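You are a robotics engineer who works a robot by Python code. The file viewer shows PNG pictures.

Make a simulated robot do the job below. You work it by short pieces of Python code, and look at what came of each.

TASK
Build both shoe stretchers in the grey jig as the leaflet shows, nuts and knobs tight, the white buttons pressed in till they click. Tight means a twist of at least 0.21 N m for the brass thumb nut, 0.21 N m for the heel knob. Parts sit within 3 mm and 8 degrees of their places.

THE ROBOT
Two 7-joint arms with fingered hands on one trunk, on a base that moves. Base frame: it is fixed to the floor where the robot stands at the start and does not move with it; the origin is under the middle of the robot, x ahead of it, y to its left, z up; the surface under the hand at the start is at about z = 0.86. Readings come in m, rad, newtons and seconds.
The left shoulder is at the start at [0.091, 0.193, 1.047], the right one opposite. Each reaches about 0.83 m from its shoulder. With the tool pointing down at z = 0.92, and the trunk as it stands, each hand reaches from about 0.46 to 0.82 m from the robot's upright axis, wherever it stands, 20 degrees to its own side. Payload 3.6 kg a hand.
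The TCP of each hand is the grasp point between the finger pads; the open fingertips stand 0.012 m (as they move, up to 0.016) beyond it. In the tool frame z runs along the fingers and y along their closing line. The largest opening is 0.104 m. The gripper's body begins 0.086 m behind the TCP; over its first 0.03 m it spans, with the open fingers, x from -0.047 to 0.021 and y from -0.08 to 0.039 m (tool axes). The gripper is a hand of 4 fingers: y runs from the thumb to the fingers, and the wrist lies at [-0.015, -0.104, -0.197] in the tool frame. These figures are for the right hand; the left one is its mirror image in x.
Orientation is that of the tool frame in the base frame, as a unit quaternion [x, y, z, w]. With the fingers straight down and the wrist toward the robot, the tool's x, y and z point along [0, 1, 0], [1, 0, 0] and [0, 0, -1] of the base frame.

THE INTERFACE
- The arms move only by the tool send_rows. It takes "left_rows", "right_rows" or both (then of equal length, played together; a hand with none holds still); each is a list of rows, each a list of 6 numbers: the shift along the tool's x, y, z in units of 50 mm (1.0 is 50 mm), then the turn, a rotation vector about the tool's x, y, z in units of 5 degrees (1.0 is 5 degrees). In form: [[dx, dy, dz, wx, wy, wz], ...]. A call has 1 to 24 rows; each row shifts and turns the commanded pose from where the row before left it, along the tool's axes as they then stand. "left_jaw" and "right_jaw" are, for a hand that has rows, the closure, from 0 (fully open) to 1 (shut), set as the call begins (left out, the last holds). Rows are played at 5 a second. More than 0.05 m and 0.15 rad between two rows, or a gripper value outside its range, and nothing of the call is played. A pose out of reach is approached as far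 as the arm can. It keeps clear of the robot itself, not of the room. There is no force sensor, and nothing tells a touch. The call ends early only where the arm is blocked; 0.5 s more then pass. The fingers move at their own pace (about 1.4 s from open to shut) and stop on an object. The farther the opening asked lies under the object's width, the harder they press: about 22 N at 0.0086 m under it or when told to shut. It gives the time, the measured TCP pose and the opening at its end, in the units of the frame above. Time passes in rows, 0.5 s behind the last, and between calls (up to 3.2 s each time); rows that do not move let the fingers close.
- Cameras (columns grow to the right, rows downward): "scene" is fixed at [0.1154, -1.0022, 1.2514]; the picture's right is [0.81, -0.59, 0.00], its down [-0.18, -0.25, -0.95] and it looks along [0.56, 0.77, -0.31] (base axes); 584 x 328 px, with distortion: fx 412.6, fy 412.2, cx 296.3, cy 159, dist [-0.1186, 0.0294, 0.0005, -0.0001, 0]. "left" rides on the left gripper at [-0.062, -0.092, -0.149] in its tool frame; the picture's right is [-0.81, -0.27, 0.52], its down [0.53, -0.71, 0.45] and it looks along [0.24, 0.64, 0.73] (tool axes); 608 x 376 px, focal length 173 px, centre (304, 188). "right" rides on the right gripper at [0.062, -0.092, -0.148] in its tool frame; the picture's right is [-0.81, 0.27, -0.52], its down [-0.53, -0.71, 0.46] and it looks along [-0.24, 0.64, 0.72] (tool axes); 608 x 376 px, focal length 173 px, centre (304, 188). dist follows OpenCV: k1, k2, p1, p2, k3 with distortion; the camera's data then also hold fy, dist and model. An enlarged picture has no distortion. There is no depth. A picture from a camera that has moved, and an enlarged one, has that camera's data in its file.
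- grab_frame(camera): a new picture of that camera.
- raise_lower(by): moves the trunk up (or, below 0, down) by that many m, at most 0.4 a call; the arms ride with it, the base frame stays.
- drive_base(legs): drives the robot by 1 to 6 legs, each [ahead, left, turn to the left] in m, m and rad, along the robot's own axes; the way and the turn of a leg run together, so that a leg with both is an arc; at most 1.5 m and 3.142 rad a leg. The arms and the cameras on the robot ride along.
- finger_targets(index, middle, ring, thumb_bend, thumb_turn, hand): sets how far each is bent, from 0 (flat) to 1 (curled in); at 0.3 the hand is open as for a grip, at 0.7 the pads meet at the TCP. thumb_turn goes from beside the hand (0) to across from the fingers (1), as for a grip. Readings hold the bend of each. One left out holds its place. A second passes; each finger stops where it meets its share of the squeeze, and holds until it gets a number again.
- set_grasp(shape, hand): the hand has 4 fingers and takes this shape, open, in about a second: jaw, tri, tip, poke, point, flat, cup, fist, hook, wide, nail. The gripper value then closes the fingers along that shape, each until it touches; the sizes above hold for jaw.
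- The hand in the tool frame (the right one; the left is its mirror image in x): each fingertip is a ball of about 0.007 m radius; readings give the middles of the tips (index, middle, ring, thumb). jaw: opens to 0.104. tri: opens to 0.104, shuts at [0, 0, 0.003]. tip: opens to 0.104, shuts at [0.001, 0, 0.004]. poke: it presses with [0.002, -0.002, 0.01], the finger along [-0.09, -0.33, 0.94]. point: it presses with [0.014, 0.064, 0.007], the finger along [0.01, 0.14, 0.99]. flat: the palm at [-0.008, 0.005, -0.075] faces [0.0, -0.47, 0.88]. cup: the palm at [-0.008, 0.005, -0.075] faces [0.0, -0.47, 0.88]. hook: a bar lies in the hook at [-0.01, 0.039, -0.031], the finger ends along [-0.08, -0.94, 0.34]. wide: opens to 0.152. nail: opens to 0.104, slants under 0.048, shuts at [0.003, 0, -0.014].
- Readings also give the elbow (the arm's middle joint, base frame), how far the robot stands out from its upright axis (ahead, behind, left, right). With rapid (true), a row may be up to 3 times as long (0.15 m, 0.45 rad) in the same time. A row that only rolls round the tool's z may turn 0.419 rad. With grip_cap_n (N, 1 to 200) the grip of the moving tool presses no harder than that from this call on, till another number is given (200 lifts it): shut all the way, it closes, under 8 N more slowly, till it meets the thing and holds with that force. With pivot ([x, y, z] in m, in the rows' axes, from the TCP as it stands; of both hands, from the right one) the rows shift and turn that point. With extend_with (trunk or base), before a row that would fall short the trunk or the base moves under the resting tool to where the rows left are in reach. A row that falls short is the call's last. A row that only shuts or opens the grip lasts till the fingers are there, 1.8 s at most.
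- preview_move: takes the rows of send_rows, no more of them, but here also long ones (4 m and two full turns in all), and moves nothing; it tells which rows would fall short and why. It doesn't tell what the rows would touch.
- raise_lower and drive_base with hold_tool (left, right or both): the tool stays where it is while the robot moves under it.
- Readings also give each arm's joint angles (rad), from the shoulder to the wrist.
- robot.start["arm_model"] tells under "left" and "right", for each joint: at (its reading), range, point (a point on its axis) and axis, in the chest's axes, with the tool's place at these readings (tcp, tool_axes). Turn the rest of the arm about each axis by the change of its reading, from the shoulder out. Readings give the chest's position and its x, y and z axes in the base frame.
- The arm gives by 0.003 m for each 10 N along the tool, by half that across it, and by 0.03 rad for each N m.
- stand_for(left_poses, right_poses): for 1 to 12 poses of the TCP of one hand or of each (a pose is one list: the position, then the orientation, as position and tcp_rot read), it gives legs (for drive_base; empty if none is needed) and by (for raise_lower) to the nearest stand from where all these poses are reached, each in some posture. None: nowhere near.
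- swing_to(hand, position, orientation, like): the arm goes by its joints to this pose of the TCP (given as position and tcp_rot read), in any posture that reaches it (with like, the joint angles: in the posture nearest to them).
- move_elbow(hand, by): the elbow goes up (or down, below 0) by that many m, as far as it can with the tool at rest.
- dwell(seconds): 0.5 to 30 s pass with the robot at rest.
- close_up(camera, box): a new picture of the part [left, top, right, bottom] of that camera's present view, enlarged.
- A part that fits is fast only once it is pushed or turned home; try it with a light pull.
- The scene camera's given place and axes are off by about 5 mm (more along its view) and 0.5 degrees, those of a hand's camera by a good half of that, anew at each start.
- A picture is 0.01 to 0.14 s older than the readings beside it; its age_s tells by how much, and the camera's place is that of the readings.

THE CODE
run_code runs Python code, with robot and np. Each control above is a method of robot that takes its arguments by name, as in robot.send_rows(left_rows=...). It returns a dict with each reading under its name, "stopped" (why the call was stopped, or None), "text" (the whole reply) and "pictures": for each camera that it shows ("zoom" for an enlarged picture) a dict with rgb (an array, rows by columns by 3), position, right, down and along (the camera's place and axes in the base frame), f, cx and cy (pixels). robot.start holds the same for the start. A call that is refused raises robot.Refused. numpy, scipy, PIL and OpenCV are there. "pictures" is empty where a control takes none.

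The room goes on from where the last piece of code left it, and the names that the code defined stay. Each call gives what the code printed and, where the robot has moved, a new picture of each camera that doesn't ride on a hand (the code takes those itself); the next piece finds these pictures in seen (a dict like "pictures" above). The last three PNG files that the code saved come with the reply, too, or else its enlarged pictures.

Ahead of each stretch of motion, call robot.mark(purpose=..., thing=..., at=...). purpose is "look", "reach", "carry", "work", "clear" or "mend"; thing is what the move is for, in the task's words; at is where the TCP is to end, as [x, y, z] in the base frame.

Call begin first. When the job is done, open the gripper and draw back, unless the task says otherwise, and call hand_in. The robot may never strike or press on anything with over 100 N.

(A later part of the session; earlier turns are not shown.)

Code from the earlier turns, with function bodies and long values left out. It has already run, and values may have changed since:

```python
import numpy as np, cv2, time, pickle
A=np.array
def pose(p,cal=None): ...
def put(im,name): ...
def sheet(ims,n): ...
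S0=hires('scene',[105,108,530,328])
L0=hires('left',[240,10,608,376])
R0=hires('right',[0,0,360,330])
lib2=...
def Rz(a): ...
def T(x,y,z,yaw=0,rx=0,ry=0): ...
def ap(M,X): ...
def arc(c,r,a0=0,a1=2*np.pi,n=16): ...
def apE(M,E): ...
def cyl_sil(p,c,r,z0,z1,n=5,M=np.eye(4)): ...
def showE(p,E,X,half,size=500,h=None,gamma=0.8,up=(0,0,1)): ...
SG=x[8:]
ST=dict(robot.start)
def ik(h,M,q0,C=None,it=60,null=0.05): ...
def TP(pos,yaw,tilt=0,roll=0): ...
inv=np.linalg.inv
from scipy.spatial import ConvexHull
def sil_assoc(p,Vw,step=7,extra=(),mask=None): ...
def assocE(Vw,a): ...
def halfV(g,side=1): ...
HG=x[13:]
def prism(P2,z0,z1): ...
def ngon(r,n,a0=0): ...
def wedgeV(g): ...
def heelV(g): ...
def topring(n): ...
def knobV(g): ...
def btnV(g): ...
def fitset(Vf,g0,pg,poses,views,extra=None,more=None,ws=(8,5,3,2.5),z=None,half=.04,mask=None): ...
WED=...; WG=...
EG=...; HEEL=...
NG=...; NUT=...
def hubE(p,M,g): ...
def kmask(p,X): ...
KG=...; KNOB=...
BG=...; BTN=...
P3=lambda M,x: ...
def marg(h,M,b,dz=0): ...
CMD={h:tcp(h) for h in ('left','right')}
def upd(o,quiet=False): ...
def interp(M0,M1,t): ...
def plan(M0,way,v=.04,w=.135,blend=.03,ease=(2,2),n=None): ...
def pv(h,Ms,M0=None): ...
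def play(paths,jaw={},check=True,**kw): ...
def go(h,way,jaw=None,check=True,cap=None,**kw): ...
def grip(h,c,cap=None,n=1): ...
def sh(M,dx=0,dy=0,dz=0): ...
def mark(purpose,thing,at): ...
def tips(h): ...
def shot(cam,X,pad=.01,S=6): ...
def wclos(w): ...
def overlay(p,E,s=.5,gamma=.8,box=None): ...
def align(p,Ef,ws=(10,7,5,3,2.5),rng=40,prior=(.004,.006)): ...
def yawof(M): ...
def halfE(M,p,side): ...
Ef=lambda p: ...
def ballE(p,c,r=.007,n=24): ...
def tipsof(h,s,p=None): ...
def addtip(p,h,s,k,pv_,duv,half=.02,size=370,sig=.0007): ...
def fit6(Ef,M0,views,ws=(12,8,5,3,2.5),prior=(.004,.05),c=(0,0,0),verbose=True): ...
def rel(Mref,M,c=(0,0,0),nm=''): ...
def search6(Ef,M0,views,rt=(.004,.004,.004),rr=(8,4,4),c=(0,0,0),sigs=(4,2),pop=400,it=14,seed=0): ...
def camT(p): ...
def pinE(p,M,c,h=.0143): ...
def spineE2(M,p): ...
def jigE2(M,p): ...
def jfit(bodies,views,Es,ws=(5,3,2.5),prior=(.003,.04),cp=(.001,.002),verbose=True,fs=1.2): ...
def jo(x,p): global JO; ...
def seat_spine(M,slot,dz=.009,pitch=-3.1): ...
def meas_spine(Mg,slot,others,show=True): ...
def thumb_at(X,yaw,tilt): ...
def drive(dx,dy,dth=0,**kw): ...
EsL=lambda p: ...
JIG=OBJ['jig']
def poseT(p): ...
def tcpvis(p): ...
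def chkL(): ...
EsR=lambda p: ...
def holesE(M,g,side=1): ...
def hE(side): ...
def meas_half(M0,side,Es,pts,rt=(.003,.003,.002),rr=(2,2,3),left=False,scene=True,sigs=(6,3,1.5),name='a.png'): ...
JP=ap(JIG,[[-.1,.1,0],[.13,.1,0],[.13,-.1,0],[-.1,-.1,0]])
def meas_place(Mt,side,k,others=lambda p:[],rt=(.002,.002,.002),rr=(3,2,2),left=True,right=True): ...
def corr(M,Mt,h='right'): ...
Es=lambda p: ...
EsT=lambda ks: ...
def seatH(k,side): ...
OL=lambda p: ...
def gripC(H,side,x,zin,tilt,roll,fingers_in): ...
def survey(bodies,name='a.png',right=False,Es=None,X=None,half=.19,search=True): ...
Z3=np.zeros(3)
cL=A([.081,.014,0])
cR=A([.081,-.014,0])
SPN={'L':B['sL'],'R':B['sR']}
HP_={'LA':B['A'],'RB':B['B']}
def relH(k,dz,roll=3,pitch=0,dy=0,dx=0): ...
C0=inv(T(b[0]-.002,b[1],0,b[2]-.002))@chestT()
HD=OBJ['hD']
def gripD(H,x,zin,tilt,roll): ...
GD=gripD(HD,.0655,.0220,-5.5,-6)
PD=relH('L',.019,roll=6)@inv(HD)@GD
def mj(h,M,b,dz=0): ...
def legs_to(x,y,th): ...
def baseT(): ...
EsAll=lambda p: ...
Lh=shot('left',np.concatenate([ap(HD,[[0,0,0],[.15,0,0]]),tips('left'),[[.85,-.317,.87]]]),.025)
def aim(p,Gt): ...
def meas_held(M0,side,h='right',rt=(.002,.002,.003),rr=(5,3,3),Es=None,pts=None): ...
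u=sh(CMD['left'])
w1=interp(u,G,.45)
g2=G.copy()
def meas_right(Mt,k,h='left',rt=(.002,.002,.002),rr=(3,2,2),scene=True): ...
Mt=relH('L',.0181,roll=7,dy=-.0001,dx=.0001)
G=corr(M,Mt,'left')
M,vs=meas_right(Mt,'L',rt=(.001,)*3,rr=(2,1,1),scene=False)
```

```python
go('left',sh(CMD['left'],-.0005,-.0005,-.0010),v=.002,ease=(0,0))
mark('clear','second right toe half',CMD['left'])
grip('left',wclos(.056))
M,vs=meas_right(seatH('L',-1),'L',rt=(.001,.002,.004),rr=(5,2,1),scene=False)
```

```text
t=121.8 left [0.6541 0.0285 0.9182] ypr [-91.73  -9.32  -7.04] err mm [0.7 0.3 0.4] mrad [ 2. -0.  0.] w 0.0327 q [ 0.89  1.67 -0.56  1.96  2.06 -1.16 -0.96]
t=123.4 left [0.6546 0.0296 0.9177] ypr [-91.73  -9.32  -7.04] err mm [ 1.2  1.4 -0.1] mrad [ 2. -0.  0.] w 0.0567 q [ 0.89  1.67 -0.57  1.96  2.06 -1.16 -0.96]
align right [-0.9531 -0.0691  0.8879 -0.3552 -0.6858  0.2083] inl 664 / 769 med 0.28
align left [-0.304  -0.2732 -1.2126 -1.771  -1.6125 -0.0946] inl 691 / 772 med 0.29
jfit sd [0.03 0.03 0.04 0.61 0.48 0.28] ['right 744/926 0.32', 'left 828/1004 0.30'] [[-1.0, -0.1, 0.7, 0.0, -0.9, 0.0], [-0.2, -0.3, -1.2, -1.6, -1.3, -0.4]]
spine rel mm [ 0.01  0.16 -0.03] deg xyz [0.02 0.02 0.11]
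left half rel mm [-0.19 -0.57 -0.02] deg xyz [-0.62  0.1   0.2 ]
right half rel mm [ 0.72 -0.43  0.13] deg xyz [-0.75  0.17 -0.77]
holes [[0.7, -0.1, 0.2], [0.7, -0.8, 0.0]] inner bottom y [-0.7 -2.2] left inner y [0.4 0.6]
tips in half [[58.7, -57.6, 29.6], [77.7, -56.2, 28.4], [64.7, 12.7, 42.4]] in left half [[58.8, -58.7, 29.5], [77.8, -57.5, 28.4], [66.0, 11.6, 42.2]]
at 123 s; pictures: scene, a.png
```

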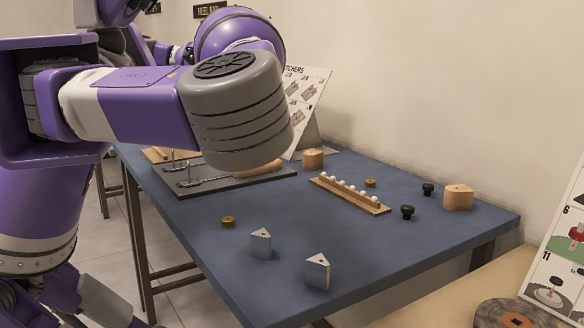

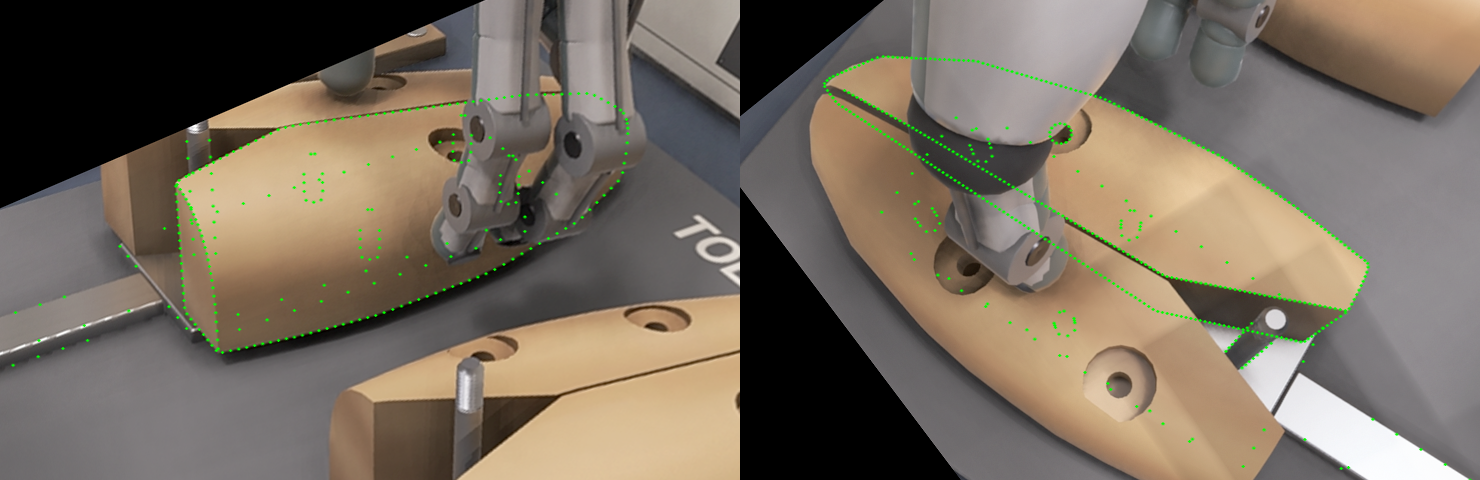

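```python
HP_['LD']=M.copy(); kk={'LA':1,'RB':1,'RC':-1,'LD':-1}
ZT=0.8597
P2=lambda Ms:[[M[0,3]+.001,M[1,3],np.radians(yawof(M))] for M in Ms]
WED,WG,i1=fitset(wedgeV,WG,[.001]*6,P2(WED),[(R0,[0]),(S0,[0,1])],extra=topring(4),more=lambda p,M,g:apE(M,arc([0,0,g[4]],g[5])),ws=(5,3,2.5))
HEEL,EG,i2=fitset(heelV,EG,[.001]*7,P2(HEEL),[(L0,[0,1]),(R0,[0]),(S0,[0,1])],extra=topring(15),more=lambda p,M,g:apE(M,arc([0,0,g[5]],g[6])),half=.05,ws=(5,3,2.5))
def nutV(g): r,z0,z1,rh=g; return prism(ngon(r,14),z0,z1)
NUT,NG,i3=fitset(nutV,NG,[.001]*4,P2(NUT),[(L0,[1]),(R0,[0,1]),(S0,[0,1])],extra=topring(14),more=lambda p,M,g:apE(M,arc([0,0,g[2]],g[3])),half=.022,ws=(5,3,2.5))
KNOB,KG,i1=fitset(knobV,KG,[.001]*6,P2(KNOB),[(L0,[0,1]),(R0,[1]),(S0,[0,1])],more=hubE,half=.025,mask=kmask,ws=(5,3,2.5))
BTN,BG,i2=fitset(btnV,BG,[.001]*3,P2(BTN),[(p,list(range(6))) for p in (L0,R0,S0)],z=.8817,half=.015,ws=(5,3,2.5))
def yawrange(h,pos,b,tilt=0,mm=.08,step=15):
    C=T(b[0],b[1],0,b[2])@C0; y0=45 if h=='right' else -45; a=marg(h,TP(pos,y0,tilt),b)
    if a is None: return None
    out=[]
    for sg in (-1,1):
        q=a[1]; y=y0
        while abs(y-y0)<200:
            q,e,m,ps=ik(h,TP(pos,y+sg*step,tilt),q,C,40)
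            if e>.002 or m<mm: break
            y+=sg*step
        out.append(y)
    return out
TL=P3(SPN['L'],[.0133,0,.06]); TR=P3(SPN['R'],[.0133,0,.06])
for b in [(.05,0,0),(.12,0,0),(.12,.05,0),(.12,.05,-.2),(.13,0,-.2),(.15,.05,-.3),(.1,-.05,-.2),(.08,-.05,0),(.15,.1,-.3)]:
    print(b,[mj('right',TP(p_,y_),b) for p_,y_ in [(P3(WED[0],[0,0,.04]),-80),(P3(WED[1],[0,0,.04]),-87),(P3(NUT[0],[0,0,.01]),60),(P3(NUT[1],[0,0,.01]),0),(P3(SPN['L'],[.013,0,.11]),-3),(P3(SPN['R'],[.013,0,.11]),-3)]],yawrange('right',TL,b),yawrange('right',TR,b))
put(sheet(i3,5),'a.png')
```

```text
fit [ 0.4501 -0.451  -1.3931  0.477  -0.5764 -1.5111  0.8597 -0.0178  0.0164  0.0159  0.0032  0.046   0.0037] 
 sd(e-3) [0.02 0.05 1.52 0.03 0.06 1.82 0.01 0.05 0.03 0.06 0.04 0.03 0.03] med px 0.15 n [144, 376]
fit [ 0.8104 -0.122   0.2581  0.9127 -0.5259 -0.4986  0.8603  0.0309  0.0217  0.0219 -0.0034 -0.027   0.047   0.0036] 
 sd(e-3) [0.06 0.03 1.41 0.06 0.04 1.33 0.05 0.07 0.03 0.03 0.18 0.08 0.05 0.04] med px 0.21 n [421, 162, 373]
fit [ 0.4544 -0.3044  0.1423  0.8504 -0.3166  0.03    0.8597  0.0137  0.0041  0.0141  0.003 ] 
 sd(e-3) [ 0.03  0.04 16.    0.05  0.04 21.62  0.01  0.03  0.05  0.03  0.05] med px 0.37 n [95, 183, 188]
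fit [ 0.7788 -0.4972 -2.4929  0.9208 -0.4435 -2.118   0.8597  0.0148  0.016   0.0267  0.0111  0.0288  0.0087] 
 sd(e-3) [0.03 0.03 9.5  0.05 0.04 9.06 0.01 0.03 0.06 0.06 0.29 0.17 0.03] med px 0.18 n [139, 38, 102]
fit [ 0.7647 -0.2342 -0.3083  0.7625 -0.2722  0.0965  0.7604 -0.3102  0.0849  0.7582 -0.3481  0.0199  0.756  -0.3861 -0.0217  0.7539 -0.424  -0.1062  0.8816
  0.0074  0.0045  0.0105] 
 sd(e-3) [ 0.05  0.05 67.28  0.05  0.05 56.47  0.05  0.05 57.57  0.05  0.05 60.68  0.05  0.05 57.85  0.04  0.05 49.5   0.04  0.02  0.14  0.06] med px 0.21 n [194, 126, 159]
(0.05, 0, 0) ['0.28 j6', '0.47 j6', '0.51 j4', '-', '0.48 j6', '0.50 j6'] [-75, 135] [-105, 150]
(0.12, 0, 0) ['0.15 j4', '0.59 j4', '0.30 j4', '0.71 j4', '0.42 j6', '0.29 j4'] [-90, 165] [-90, 180]
(0.12, 0.05, 0) ['0.27 j4', '0.73 j6', '0.44 j4', '0.50 j4', '0.42 j6', '0.24 j4'] [-90, 180] [-90, 180]
(0.12, 0.05, -0.2) ['0.34 j6', '0.52 j6', '0.52 j4', '-', '0.48 j6', '0.40 j4'] [-75, 150] [-105, 165]
(0.13, 0, -0.2) ['0.22 j6', '0.42 j6', '0.36 j4', '-', '0.42 j2', '0.41 j4'] [-45, 150] [-90, 165]
(0.15, 0.05, -0.3) ['0.32 j6', '0.50 j6', '0.49 j4', '-', '0.47 j2', '0.36 j4'] [-60, 165] [-90, 165]
(0.1, -0.05, -0.2) ['0.14 j6', '0.31 j6', '0.35 j4', '-', '0.25 j2', '0.50 j6'] [-15, 120] [-105, 150]
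(0.08, -0.05, 0) ['0.16 j6', '0.38 j6', '0.31 j4', '-', '0.45 j6', '0.46 j6'] [-60, 135] [-105, 165]
(0.15, 0.1, -0.3) ['0.44 j6', '0.60 j6', '0.64 j4', '-', '0.49 j4', '0.34 j4'] [-90, 165] [-105, 165]
at 123 s; pictures: a.png
```

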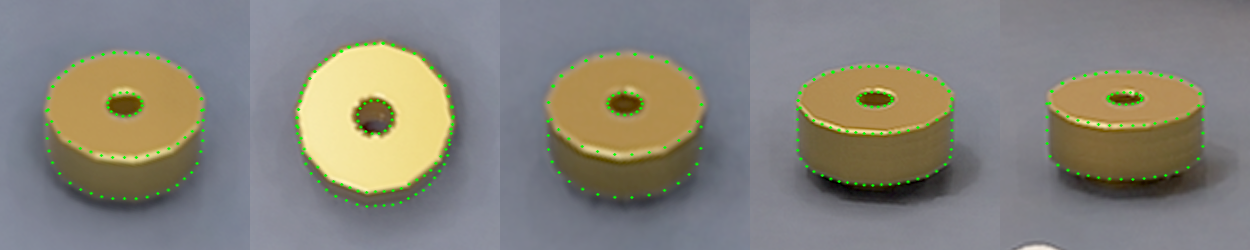

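```python
NB=T(.128,.04,0,0); back=baseT()@inv(NB); PL=back@TP([.56,.35,1.02],-25)
mark('clear','second right toe half',PL)
go('left',[sh(CMD['left'],dz=.06),PL],blend=.03,v=.04,ease=(2,3))
GW=TP(ap(WED[0],[-.001,0,.042]),yawof(WED[0]))
mark('reach','wedge',GW)
o=drive(*legs_to(.128,.04,0))
upd(robot.set_grasp(shape='tip',hand='right')); print(ST['right_fingertips'],ST['right_bend'])
EsAll=lambda p:np.concatenate([jigE2(JIG,p)]+[spineE2(SPN[k],p) for k in 'LR']+[hE(s)(HP_[k],p) for k,s in kk.items()])
Lh=shot('left',ap(JIG,[[-.16,.12,0],[-.16,-.12,0],[.16,-.12,0],[.16,.12,0.03]])); align(Lh,EsAll,rng=15,prior=(.001,.002)); rel(CMD['left'],tcpvis(Lh))
Rh=shot('right',ap(JIG,[[-.16,.12,0],[-.16,-.12,0],[.16,-.12,0],[.16,.12,0.03]])); align(Rh,EsAll,rng=15,prior=(.001,.002)); rel(CMD['right'],tcpvis(Rh))
CMD['left']=tcpvis(Lh); CMD['right']=tcpvis(Rh)
put(sheet([overlay(Lh,EsAll(Lh),.45),overlay(Rh,EsAll(Rh),.35)],2),'a.png')
path=plan(CMD['right'],[sh(GW,dz=.11),sh(GW,dz=.04)],v=.045,blend=.04,ease=(3,4)); print(len(path),pv('right',path[1::2]))
```

```text
t=125.9 left [ 0.7062 -0.0415  1.02  ] ypr [-48.16  -0.23  -0.28] err mm [ 0.9 -0.2  0. ] mrad [-0.  6. -1.] w 0.0567 q [ 0.88  1.72 -0.25  2.18  1.67 -0.96  0.16]
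[ 0.1883 -0.157  -0.401 ] -> [0.0919, 0.0165, -0.001] [0.1495, 0.0179, 1.1667] [0.8741, -0.001, -0.4857] [0.0015, 1.0, 0.0005]
left [0.5243 0.331  1.0192] [-0.181   0.3723 -0.0008] [22.8657  0.0613  0.0967]
right [ 0.4608 -0.0244  1.0402] [-0.0488  0.3191  0.0009] [22.8481  0.1238  0.1773]
[[0.0002, 0.0593, 0.0019], [-0.0093, -0.0041, -0.0432], [-0.0249, -0.0067, -0.0563], [0.0006, -0.0588, 0.0024]] [0.3, 0.9, 0.95, 0.33, 0.98]
align left [-1.0378  1.3702 -1.6471 -1.3643 -0.1597  0.1168] inl 932 / 1034 med 0.32
 rel mm [ 0.56 -1.59  1.76] deg xyz [-0.1  -0.11  0.05]
align right [-0.7093 -2.3885  0.8549  0.4506 -1.6737 -0.5785] inl 483 / 567 med 0.29
 rel mm [1.84 0.52 1.09] deg xyz [ 0.04 -0.26 -0.04]
22 right hand would fall short: row 2, 3, 4, 5, 6, 7, 8, 9, 10, 11 (row 2: joint 4 at its end (1 is at the shoulder); short by 0.033 m and 0.157 rad; another posture of the arm reaches the last pose; with extend_with the robot looks for a place from which the rows are in reach)
at 129 s; pictures: scene, a.png
```

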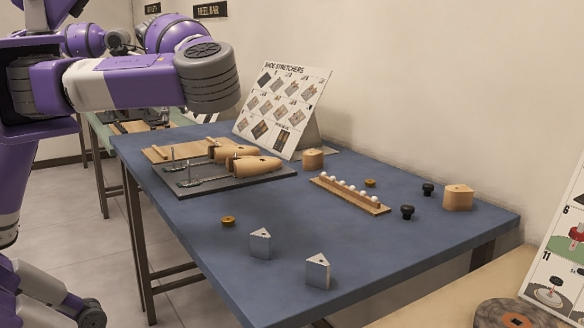

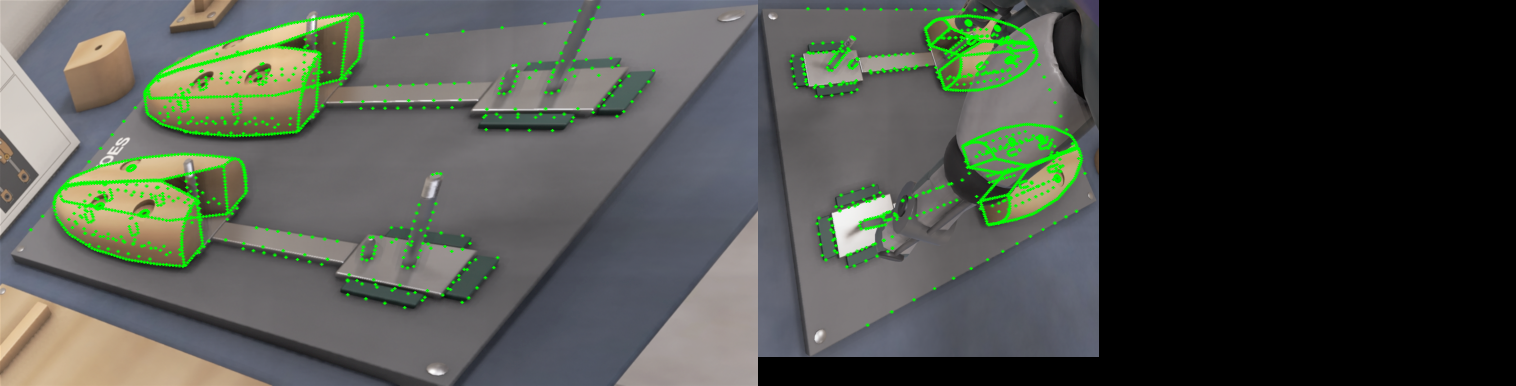

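```python
def legs_to(x,y,th):
    b=A(ST['robot x, y, heading'])-[.002,0,.002]; t=th-b[2]; d=Rz(-b[2]-t/2)[:2,:2]@(A([x,y])-b[:2])
    if abs(t)>1e-3: d=d*(t/2)/np.sin(t/2)
    return float(d[0]),float(d[1]),float(t)
def pvall(h,path):
    k=max(1,int(np.ceil(len(path)/24))); return pv(h,path[::-1][::k][::-1])
w1=TP([.60,-.27,1.0],-20)
path=plan(CMD['right'],[w1,sh(GW,dz=.09),sh(GW,dz=.035)],v=.045,blend=[.12,.03],ease=(3,4)); t=pvall('right',path); print(len(path),t)
if 'every' in t:
    play({'right':path},{'right':wclos(.052)})
    def wedE(M,p):
        Vw=ap(M,wedgeV(WG)); return np.concatenate([assocE(Vw,sil_assoc(p,Vw,7,topring(4))),apE(M,arc([0,0,WG[4]],WG[5]))])
    Rh=shot('right',np.concatenate([ap(WED[0],wedgeV(WG)),tips('right')[[0,3]],[NUT[0][:3,3]]]),.02); align(Rh,lambda p:wedE(WED[0],p),rng=15,prior=(.001,.002)); rel(CMD['right'],tcpvis(Rh))
    tp=ap(tcpvis(Rh),ST['right_fingertips']); print(ap(inv(WED[0]),tp)*1000,ST['right_fingertips'])
    S=shot('scene',np.concatenate([ap(WED[0],wedgeV(WG)),tips('right')]),.03)
    put(sheet([showE(p,np.concatenate([wedE(WED[0],p),ballE(p,tp[0]),ballE(p,tp[3])]),ap(WED[0],[0,0,.05]),.07,700) for p in (Rh,S)],2),'a.png')
```

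```text
21 every row is in reach
t=133.6 right [ 0.4497 -0.4492  0.9392] ypr [-79.67  -0.15  -0.33] err mm [-0.2  0.9  2.5] mrad [1. 6. 3.] w 0.051 q [ 1.9   1.67 -1.48  2.27  0.94 -1.76  1.96]
align right [ 0.9888  1.9204  1.9676  3.5605 -5.4155 -5.8155] inl 163 / 179 med 0.18
 rel mm [-0.27 -0.57 -2.21] deg xyz [ 0.25 -0.12  0.16]
[[ 30.5102  -0.5696  75.0718]
 [ -5.2915  -8.9617 126.7441]
 [ -8.5058 -25.1375 134.0912]
 [-33.8848   0.0146  76.0484]] [[-0.0002, 0.0321, 0.004], [-0.0088, -0.0039, -0.0475], [-0.025, -0.0071, -0.0548], [0.0002, -0.0323, 0.0033]]
at 134 s; pictures: scene, a.png
```

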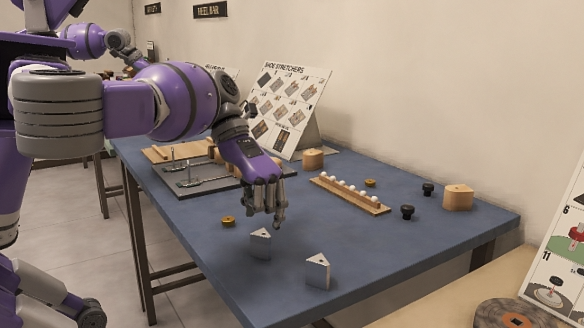

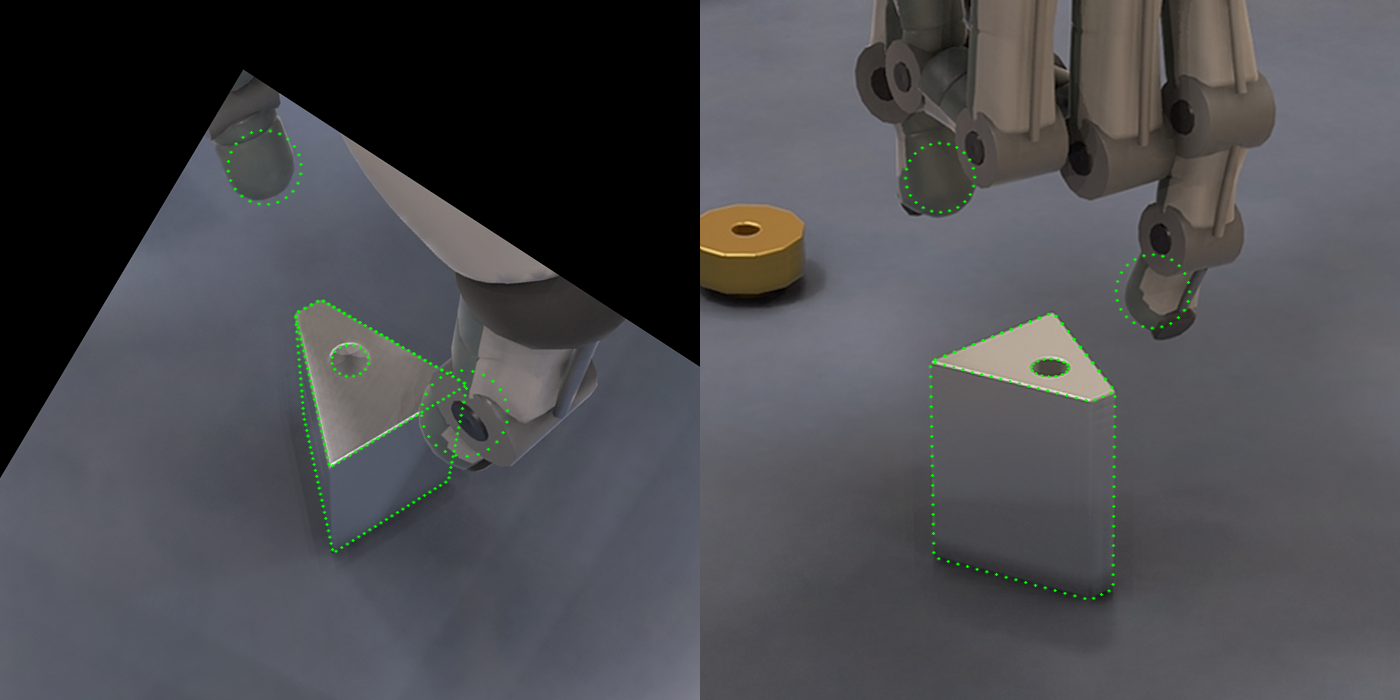

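```python
G=sh(CMD['right'],dz=-.0372)
go('right',G,v=.02,ease=(1,2))
grip('right',1.0,cap=12)
print(ap(inv(WED[0]),tips('right')[[0,3]])*1000)
mark('carry','wedge',ap(SPN['L'],[.0133,0,.05]))
go('right',sh(G,dz=.015),v=.008,ease=(1,1))
def meas_obj(Ef,M0,V0,hands=('right',),scene=True,Es=None,pts=None,rt=(.002,)*3,rr=(4,4,4),c=None,half=.05,sigs=(5,3,1.5),more=(),prior=(.003,.06),size=490,pad=.015,gamma=.7):
    c=V0.mean(0) if c is None else A(c); box=ap(M0,V0); vs=[]
    if scene: vs.append(shot('scene',box,.02))
    for h in hands:
        p=shot(h,box if pts is None else np.concatenate([box,pts]),pad); p['dT']=np.zeros(6)
        if Es is not None: align(p,Es,rng=12,prior=(.001,.002))
        vs.append(p)
    M=search6(Ef,M0,vs,rt=rt,rr=rr,c=c,sigs=sigs); Ms=jfit([(Ef,M,c,prior)]+list(more),vs,Es); M=Ms[0]
    put(sheet([showE(p,np.concatenate([Ef(M,p)]+[b[0](m,p) for b,m in zip(more,Ms[1:])]),ap(M,c),half,size,gamma=gamma) for p in vs],3),'a.png')
    return (M,vs) if not more else (Ms,vs)
M,vs=meas_obj(wedE,sh(WED[0],dz=.0145),wedgeV(WG)); rel(WED[0],M,(0,0,.039))
print(ap(inv(M)@tcpvis(vs[-1]),ST['right_fingertips'])[[0,3]]*1000)
```

```text
t=134.7 right [ 0.4505 -0.4502  0.9   ] ypr [-79.56  -0.15  -0.33] err mm [ 0.6 -0.1  0.5] mrad [1. 6. 5.] w 0.051 q [ 1.82  1.65 -1.54  2.25  0.86 -1.67  2.02]
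t=136.2 right [ 0.4504 -0.4503  0.9002] ypr [-79.56  -0.15  -0.33] err mm [ 0.5 -0.2  0.7] mrad [1. 6. 5.] w 0.0299 q [ 1.82  1.65 -1.54  2.25  0.86 -1.67  2.02]
[[ 20.9219   0.2193  36.2492]
 [-23.5769   0.9271  38.2568]]
t=137.3 right [ 0.4498 -0.4496  0.9143] ypr [-79.56  -0.15  -0.33] err mm [-0.1  0.5 -0.2] mrad [1. 6. 5.] w 0.0284 q [ 1.84  1.66 -1.51  2.26  0.89 -1.7   2.  ]
jfit sd [0.36 0.34 0.2  1.89 1.66 1.49] ['scene 42/71 0.63', 'right 98/140 0.49'] [[0.3, 0.9, 1.2, -0.5, 0.2, -0.2]]
 rel mm [-1.19 -2.18 13.76] deg xyz [-6.36 -0.94 -0.29]
[[ 20.5062   1.6819  36.8246]
 [-23.9598   1.9738  39.5362]]
at 137 s; pictures: scene, a.png
```

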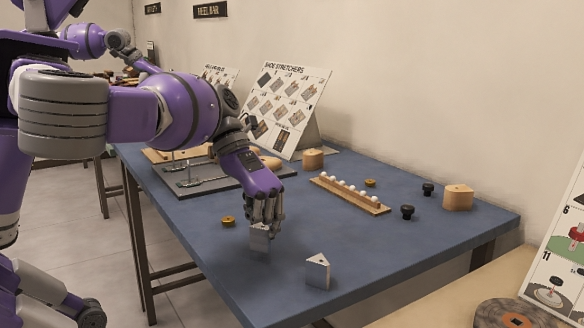

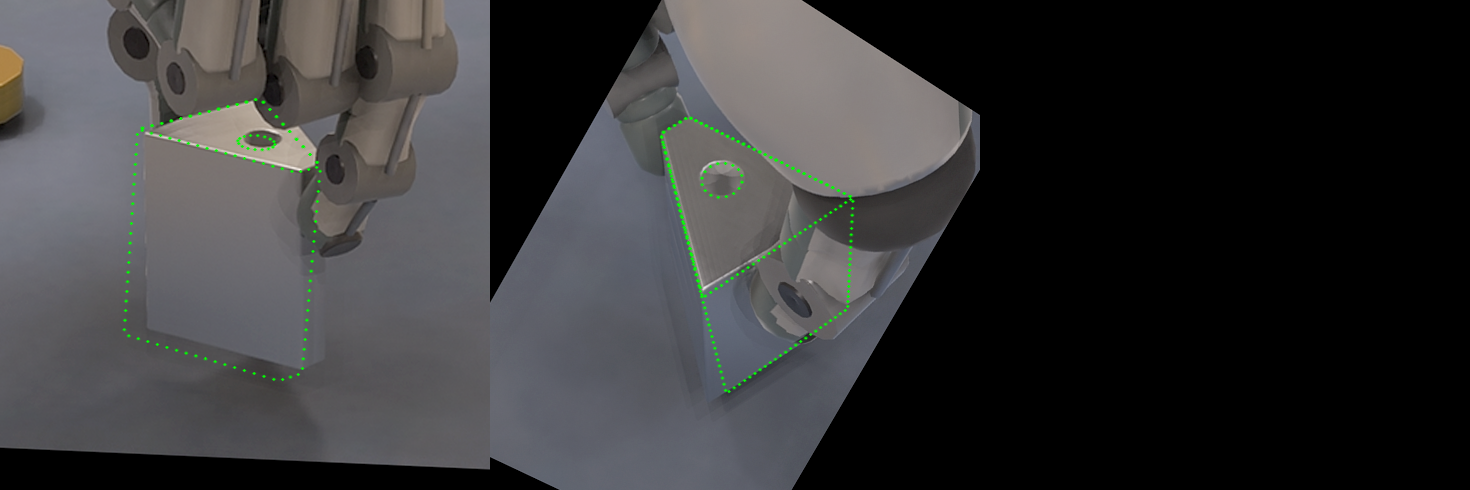

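```python
def gradmap(p,sig,eps=6):
    im=(255*(p['rgb']/255.)**.7).astype(np.float32); im=cv2.GaussianBlur(im,(0,0),1.3)
    gx=cv2.Sobel(im,-1,1,0)/8; gy=cv2.Sobel(im,-1,0,1)/8
    J=[(gx*gx).sum(2),(gx*gy).sum(2),(gy*gy).sum(2)]; tr=J[0]+J[2]; w=1/(tr+eps)
    return [cv2.GaussianBlur(j*w,(0,0),sig) for j in J]
exec(lib2[lib2.index('def find_edges'):lib2.index('def fit(')].replace('g[i,k]>5','g[i,k]>3.5'))
cW=A([0,0,.039])
for p in vs[1:]: p['dT']=np.zeros(6)
M=search6(wedE,sh(WED[0],dz=.014),vs,rt=(.0015,)*3,rr=(2,2,2),c=cW,sigs=(3,1.5)); rel(WED[0],M,cW)
M,=jfit([(wedE,M,cW)],vs,None,ws=(4,3,2.5)); rel(WED[0],M,cW)
print(ap(inv(M)@tcpvis(vs[-1]),ST['right_fingertips'])[[0,3]]*1000)
put(sheet([showE(p,wedE(M,p),ap(M,[0,0,.023]),.04,490,gamma=.7) for p in vs],3),'a.png')
```

```text
rel mm [-1.35 -1.05 14.28] deg xyz [-0.36 -0.79 -0.82]
jfit sd [0.31 0.26 0.21 1.09 1.12 1.35] ['scene 81/114 0.46', 'right 123/163 0.29'] [[1.5, 0.9, 0.7, 0.8, -1.6, 0.4]]
 rel mm [-1.42  0.33 13.85] deg xyz [-0.08 -0.41 -0.67]
[[ 20.87     0.6916  36.018 ]
 [-23.6203   0.9096  38.3053]]
at 137 s; pictures: a.png
```

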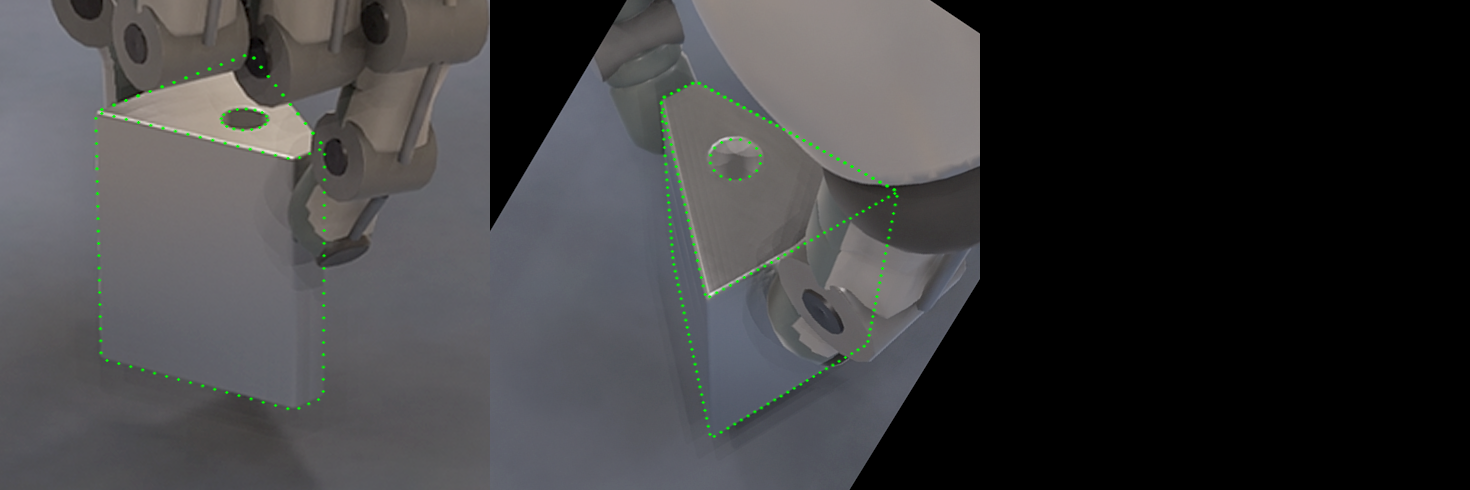

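```python
STUD={'toe':[SG[4],.057],'heel':[SG[5],.059]}
def studE(M,p,which='toe',z0=.043):
    x,h=STUD[which]; P=ap(inv(M),pose(p)[0]); a=np.arctan2(P[1],P[0]-x)
    return np.concatenate([cyl_sil(p,(x,0),.003,z0,h-.003,7,M),apE(M,arc([x,0,h],.0023,a+2.0,a+4.28,5))])
def spineE3(M,p):
    """what stays visible once the toes are on"""
    E=spineE2(M,p); return np.concatenate([E[ap(inv(M),E[:,:3])[:,0]<-.004],studE(M,p,'toe'),studE(M,p,'heel')])
def visible(p,E,Ms_sides):
    P=pose(p)[0]; keep=np.ones(len(E),bool)
    for M,Vb in Ms_sides:
        eq=ConvexHull(ap(M,Vb)).equations; d=P-E[:,:3]; num=-(E[:,:3]@eq[:,:3].T+eq[:,3]+.0008); den=d@eq[:,:3].T
        with np.errstate(divide='ignore',invalid='ignore'): t=num/den
        t0=np.where(den<0,t,-np.inf).max(1); t1=np.where(den>0,t,np.inf).min(1)
        keep&=~(np.maximum(t0,0)<np.minimum(t1,1))
    return E[keep]
SOL=lambda:[(HP_[k],halfV(HG,s)) for k,s in kk.items()]
def EsAll(p): return visible(p,np.concatenate([jigE2(JIG,p)]+[spineE3(SPN[k],p) for k in 'LR']+[hE(s)(HP_[k],p) for k,s in kk.items()]),SOL())
def seatW(k): return SPN[k]@T(SG[4],0,0)
Mt=sh(seatW('L'),dz=.063); G=corr(M,Mt)
mark('carry','wedge',sh(G,dz=-.053))
u=sh(CMD['right']); u[2,3]=.995; w1=interp(u,G,.55); w1[:3,3]=[.61,-.25,1.0]; g2=G.copy(); g2[2,3]=.998
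go('right',[u,w1,g2,G],v=.042,blend=[.04,.12,.012],ease=(3,5))
def meas_over(Ef,Mt,V0,k,which='toe',hands=('left','right'),scene=True,**kw):
    pts=np.concatenate([ap(SPN[k],[[-.13,0,0],[.12,.04,0],[.12,-.04,0]]),ap(JIG,[[0,.1,0],[0,-.1,0]])])
    Ms,vs=meas_obj(Ef,Mt,V0,hands,scene,EsAll,pts,more=[(lambda M,p:studE(M,p,which),SPN[k],A([STUD[which][0],0,.05]),(A([.0006,.0006,.0002]),A([.0005,.0005,.001])))],**kw)
    st=Ms[1]@T(STUD[which][0],0,0); rel(SPN[k],Ms[1],(STUD[which][0],0,.05),'stud'); rel(st,Ms[0],nm='part foot')
    print('tips',(ap(inv(Ms[0])@tcpvis(vs[-1]),ST[vs[-1]['cam']+'_fingertips'])*1000).round(1).tolist())
    return Ms[0],st,vs
M,st,vs=meas_over(wedE,Mt,wedgeV(WG),'L',c=cW,rt=(.0015,)*3,rr=(2,2,2),sigs=(3,1.5))
```

```text
t=141.9 right [0.6059 0.0573 0.9819] ypr [-2.84 -0.1   0.73] err mm [3.  1.6 1.4] mrad [ 1. -2. -4.] w 0.0286 q [ 2.04  0.31 -1.45  1.89  0.92 -1.69  1.55]
align left [-1.1838  1.3168 -1.2247 -0.8445  0.5329  0.804 ] inl 590 / 687 med 0.27
align right [-1.1143  0.5772  0.8734 -0.7863  0.3458  0.6483] inl 532 / 590 med 0.19
jfit sd [0.03 0.03 0.03 0.87 0.69 1.04] ['scene 94/106 0.43', 'left 659/847 0.35', 'right 615/766 0.26'] [[-1.1, 1.4, -1.3, -1.1, 0.7, 0.6], [-1.3, 0.5, 0.9, -0.3, -0.3, 0.8]]
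stud rel mm [-0.15  0.57 -0.26] deg xyz [-0.  0. -0.]
part foot rel mm [ 2.98  0.66 65.56] deg xyz [0.21 0.05 1.02]
tips [[20.8, 0.3, 35.7], [-3.5, -8.3, 98.1], [-6.0, -23.7, 106.4], [-23.6, 0.1, 37.0]]
at 142 s; pictures: scene, a.png
```

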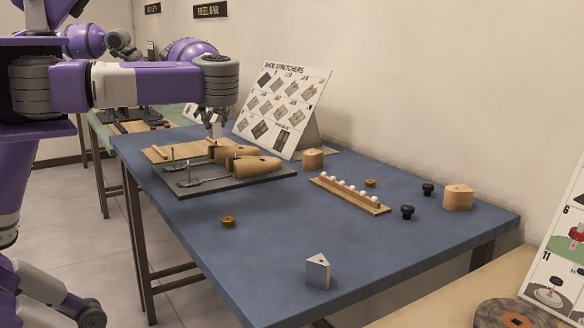

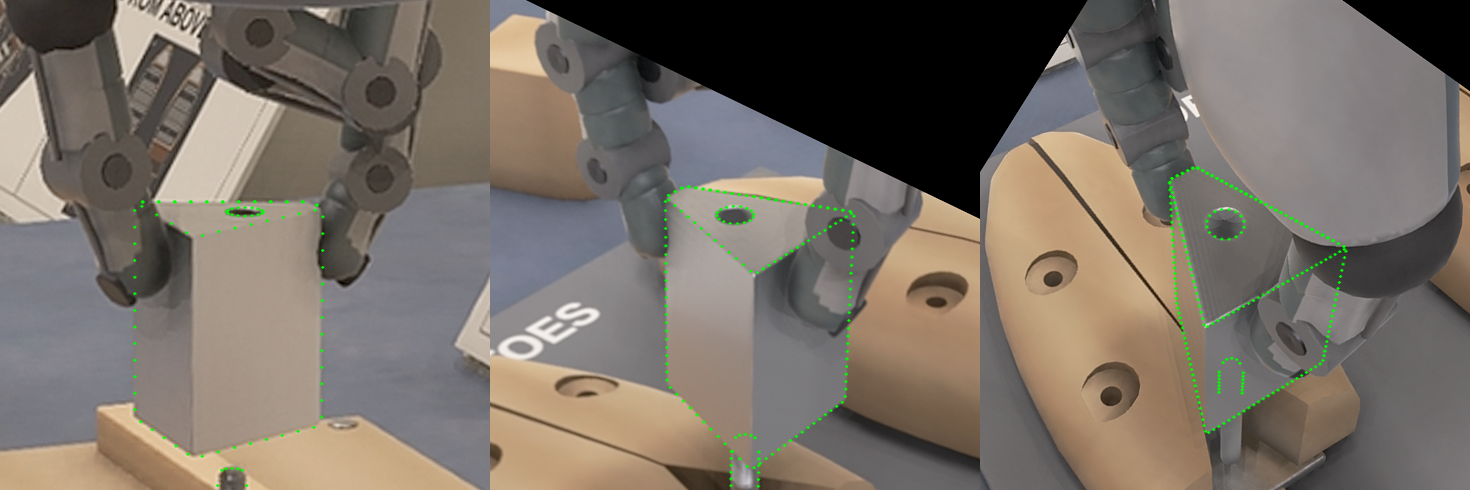

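```python
def setspn(k,st,which='toe'): SPN[k]=st@T(-STUD[which][0],0,0)
setspn('L',st)
Mt=sh(st,dz=.0595); G=corr(M,Mt)
go('right',G,v=.003,w=.02,ease=(0,1))
M,st,vs=meas_over(wedE,Mt,wedgeV(WG),'L',c=cW,rt=(.001,)*3,rr=(1,1,1),sigs=(3,1.5))
```

```text
t=142.9 right [0.6015 0.0566 0.9744] ypr [-3.4  -0.1   0.73] err mm [ 1.4  0.6 -0. ] mrad [ 4. -2.  4.] w 0.0285 q [ 2.02  0.31 -1.46  1.9   0.9  -1.7   1.57]
align left [-1.2368  1.4032 -1.5618 -1.384  -0.2034  0.6647] inl 577 / 636 med 0.25
align right [-1.1295  0.3106  0.3913  0.4736  1.0927  0.0585] inl 507 / 597 med 0.19
jfit sd [0.03 0.03 0.03 0.74 0.67 0.92] ['scene 89/102 0.43', 'left 679/797 0.30', 'right 608/773 0.25'] [[-1.1, 1.5, -1.2, -1.0, 0.4, 0.5], [-1.4, 0.3, 0.3, 0.3, 0.1, 0.2]]
stud rel mm [ 0.23  0.71 -0.04] deg xyz [-0.  0.  0.]
part foot rel mm [-1.12 -0.71 58.88] deg xyz [0.1  0.3  1.05]
tips [[20.9, 0.3, 35.7], [-3.8, -8.2, 98.0], [-6.5, -23.5, 106.2], [-23.5, 0.5, 36.8]]
at 143 s; pictures: scene, a.png
```

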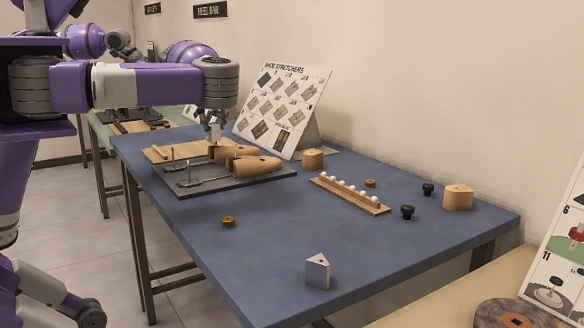

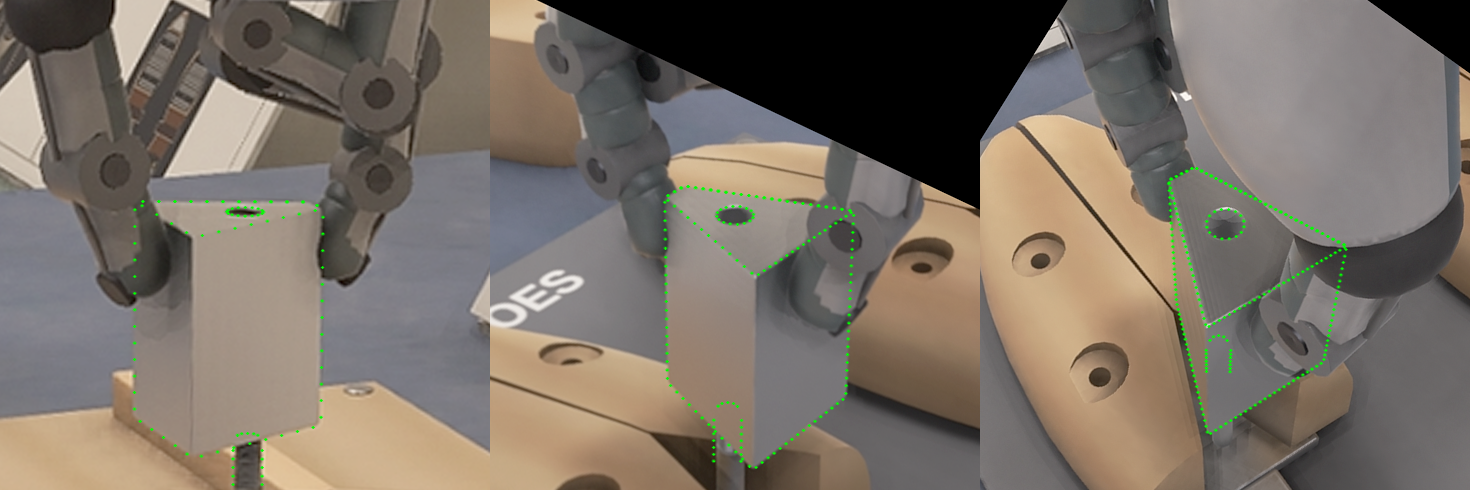

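```python
def studvis(occ,which='toe',z0=.02):
    def f(M,p):
        x,h=STUD[which]; P=ap(inv(M),pose(p)[0]); a=np.arctan2(P[1],P[0]-x)
        E=np.concatenate([cyl_sil(p,(x,0),.003,z0,h-.003,24,M),apE(M,arc([x,0,h],.0023,a+2.0,a+4.28,5))])
        return visible(p,E,SOL()+occ)
    return f
Ef=studvis([(M,wedgeV(WG))])
for dy in (0,-.001):
    Sp,=jfit([(Ef,SPN['L']@T(0,dy,0),A([SG[4],0,.05]),(A([.001,.001,.0002]),A([.0005,.0005,.001])))],vs,EsAll,ws=(5,3,2.5)); rel(SPN['L'],Sp,(SG[4],0,.05)); rel(Sp@T(SG[4],0,0),M,nm='foot')
put(sheet([showE(p,Ef(Sp,p),ap(Sp,[SG[4],0,.045]),.02,490,gamma=.7) for p in vs],3),'a.png')
```

```text
jfit sd [0.05 0.07 0.2  0.5  0.5  1.  ] ['scene 23/25 0.47', 'left 577/670 0.29', 'right 482/595 0.23'] [[-1.2, 1.4, -1.4, -1.1, -0.1, 0.6], [-1.2, 0.3, 0.4, 0.4, 0.9, 0.0]]
 rel mm [-0.02 -0.22  0.  ] deg xyz [-0.01  0.01 -0.  ]
foot rel mm [-0.86  0.23 58.84] deg xyz [0.1  0.29 1.05]
jfit sd [0.05 0.07 0.2  0.5  0.5  1.  ] ['scene 23/26 0.45', 'left 577/670 0.29', 'right 482/595 0.23'] [[-1.2, 1.4, -1.4, -1.1, -0.1, 0.6], [-1.2, 0.3, 0.4, 0.4, 0.9, 0.0]]
 rel mm [-0.02 -0.22 -0.05] deg xyz [-0.01  0.01 -0.  ]
foot rel mm [-0.87  0.22 58.89] deg xyz [0.1  0.29 1.05]
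at 143 s; pictures: a.png
```

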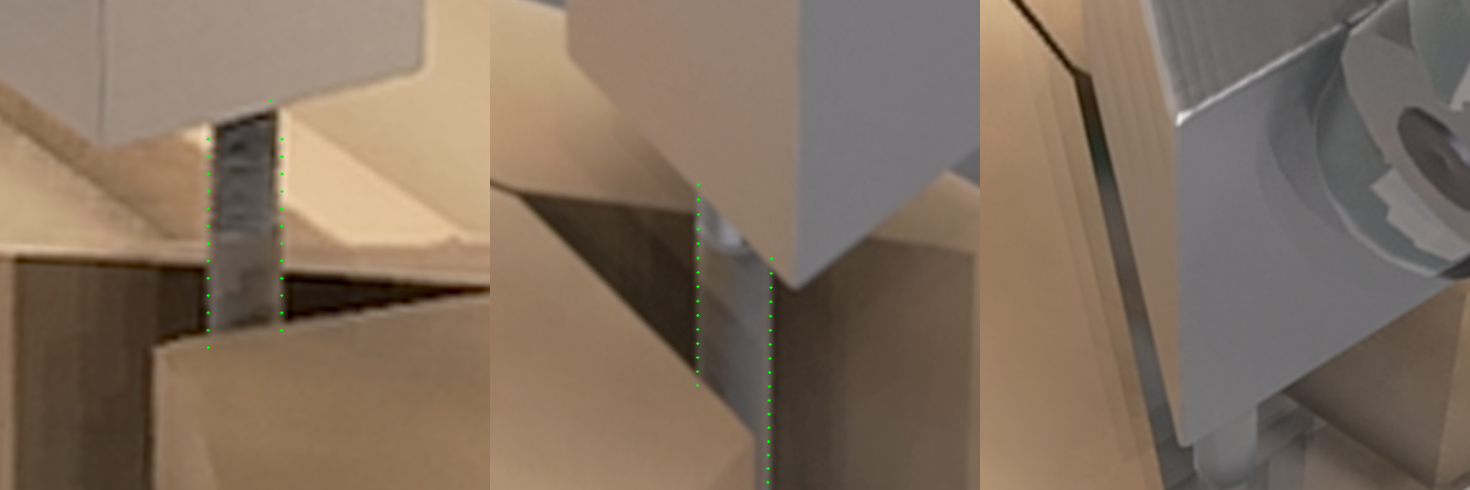

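```python
SPN['L']=Sp; st=seatW('L')
def meas_over(Ef,Mt,V0,k,which='toe',hands=('left','right'),scene=True,**kw):
    pts=np.concatenate([ap(SPN[k],[[-.13,0,0],[.12,.04,0],[.12,-.04,0]]),ap(JIG,[[0,.1,0],[0,-.1,0]])])
    Ms,vs=meas_obj(Ef,Mt,V0,hands,scene,EsAll,pts,more=[(studvis([(Mt,V0)],which),SPN[k],A([STUD[which][0],0,.05]),(A([.0005,.0005,.0002]),A([.0005,.0005,.001])))],**kw)
    st=Ms[1]@T(STUD[which][0],0,0); rel(SPN[k],Ms[1],(STUD[which][0],0,.05),'stud'); rel(st,Ms[0],nm='part foot')
    print('tips',(ap(inv(Ms[0])@tcpvis(vs[-1]),ST[vs[-1]['cam']+'_fingertips'])*1000).round(1).tolist())
    return Ms[0],st,vs
Mt=sh(st@T(-.0002,0,0),dz=.046); G=corr(M,Mt)
go('right',[sh(G,dz=.012),G],v=.003,w=.02,blend=.0005,ease=(0,0))
M,st,vs=meas_over(wedE,Mt,wedgeV(WG),'L',c=cW,rt=(.001,.001,.003),rr=(2,2,1),sigs=(3,1.5))
```

```text
t=144.1 right [0.6015 0.0574 0.9641] ypr [-4.46 -0.12  0.89] err mm [0.7 0.9 2.6] mrad [9. 3. 4.] w 0.0284 q [ 2.    0.3  -1.47  1.9   0.87 -1.69  1.6 ]
align left [-1.0452  1.2821 -1.2679 -0.8041  0.557   0.7674] inl 521 / 584 med 0.26
align right [-0.7022  0.5151  0.1612 -3.4047 -0.3716  0.1585] inl 520 / 639 med 0.2
jfit sd [0.03 0.03 0.03 0.7  0.71 0.9 ] ['scene 78/95 0.48', 'left 621/749 0.33', 'right 614/805 0.30'] [[-0.9, 1.4, -1.1, -0.7, 0.9, 0.6], [-0.8, 0.4, 0.3, -2.7, -0.6, 0.4]]
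stud rel mm [-0.17 -0.05  0.  ] deg xyz [-0.  0. -0.]
part foot rel mm [-0.34  0.1  46.46] deg xyz [ 0.35 -0.17 -0.24]
tips [[19.7, 0.7, 35.7], [-3.3, -8.0, 98.0], [-5.9, -23.3, 106.3], [-23.5, 0.4, 36.9]]
at 144 s; pictures: scene, a.png
```

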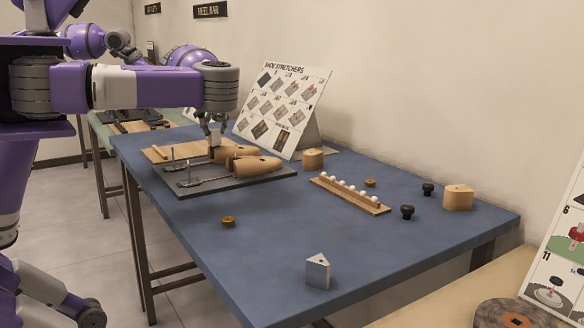

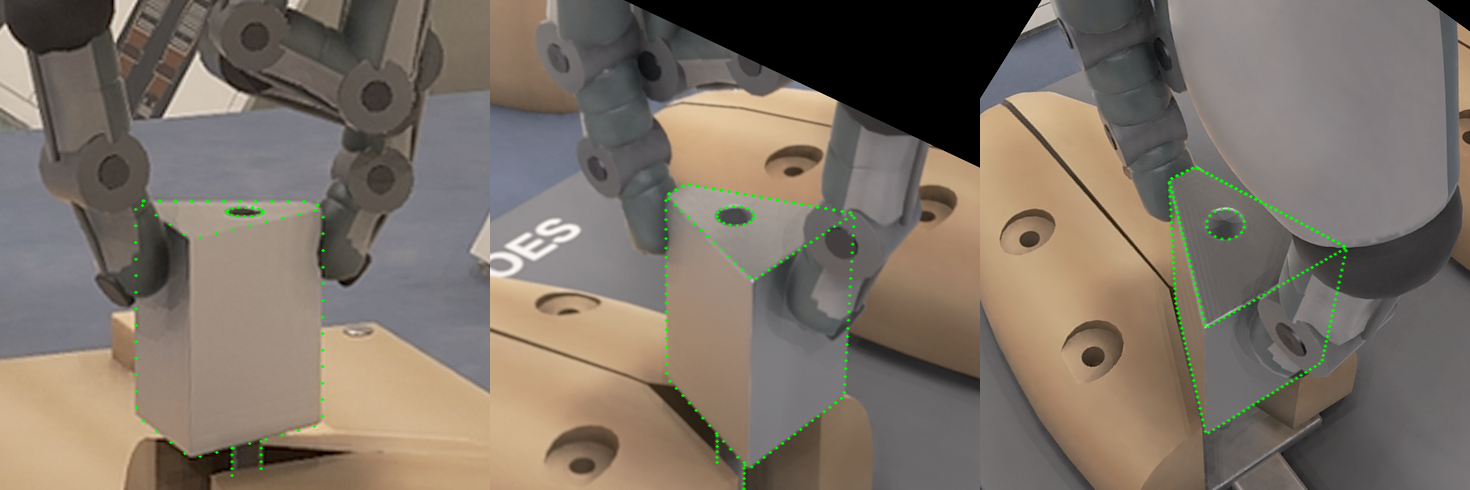

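```python
go('right',sh(CMD['right'],dz=-.0332),v=.008,ease=(1,2))
mark('clear','wedge',CMD['right'])
grip('right',wclos(.052))
def wedvis(M,p): return visible(p,wedE(M,p),SOL())
M,st,vs=meas_over(wedvis,seatW('L'),wedgeV(WG),'L',c=cW,rt=(.001,.001,.003),rr=(1,1,2),sigs=(3,1.5))
```

```text
t=145.4 right [0.6026 0.0582 0.9359] ypr [-4.62  0.38  0.75] err mm [1.8 1.7 7.6] mrad [ 6. -5.  2.] w 0.0297 q [ 1.97  0.3  -1.53  1.89  0.82 -1.65  1.63]
t=147.1 right [0.6009 0.0574 0.9368] ypr [-4.79  0.87  0.6 ] err mm [0.1 0.9 8.5] mrad [  3. -14.  -1.] w 0.0518 q [ 1.97  0.3  -1.53  1.9   0.82 -1.66  1.64]
align left [-1.8624  0.0767 -1.7931 -2.0107 -2.6769  3.0228] inl 447 / 518 med 0.45
align right [-1.2885 -0.0741 -1.8967 -0.0683 -3.0242 -1.6281] inl 438 / 555 med 0.43
jfit sd [0.03 0.04 0.06 2.18 0.68 1.55] ['scene 26/53 1.18', 'left 417/574 0.53', 'right 462/657 0.54'] [[-1.4, -0.4, -0.8, -0.3, -0.8, 3.0], [-1.2, -0.4, -1.6, 1.1, -1.8, -1.0]]
stud rel mm [-1.47 -0.45  0.  ] deg xyz [ 0. -0. -0.]
part foot rel mm [ 5.16  0.52 -2.21] deg xyz [-0.18 -4.85  0.34]
tips [[30.8, -1.5, 55.5], [-3.1, -9.7, 110.3], [-3.9, -24.9, 119.3], [-35.7, 0.7, 61.2]]
at 147 s; pictures: scene, a.png
```

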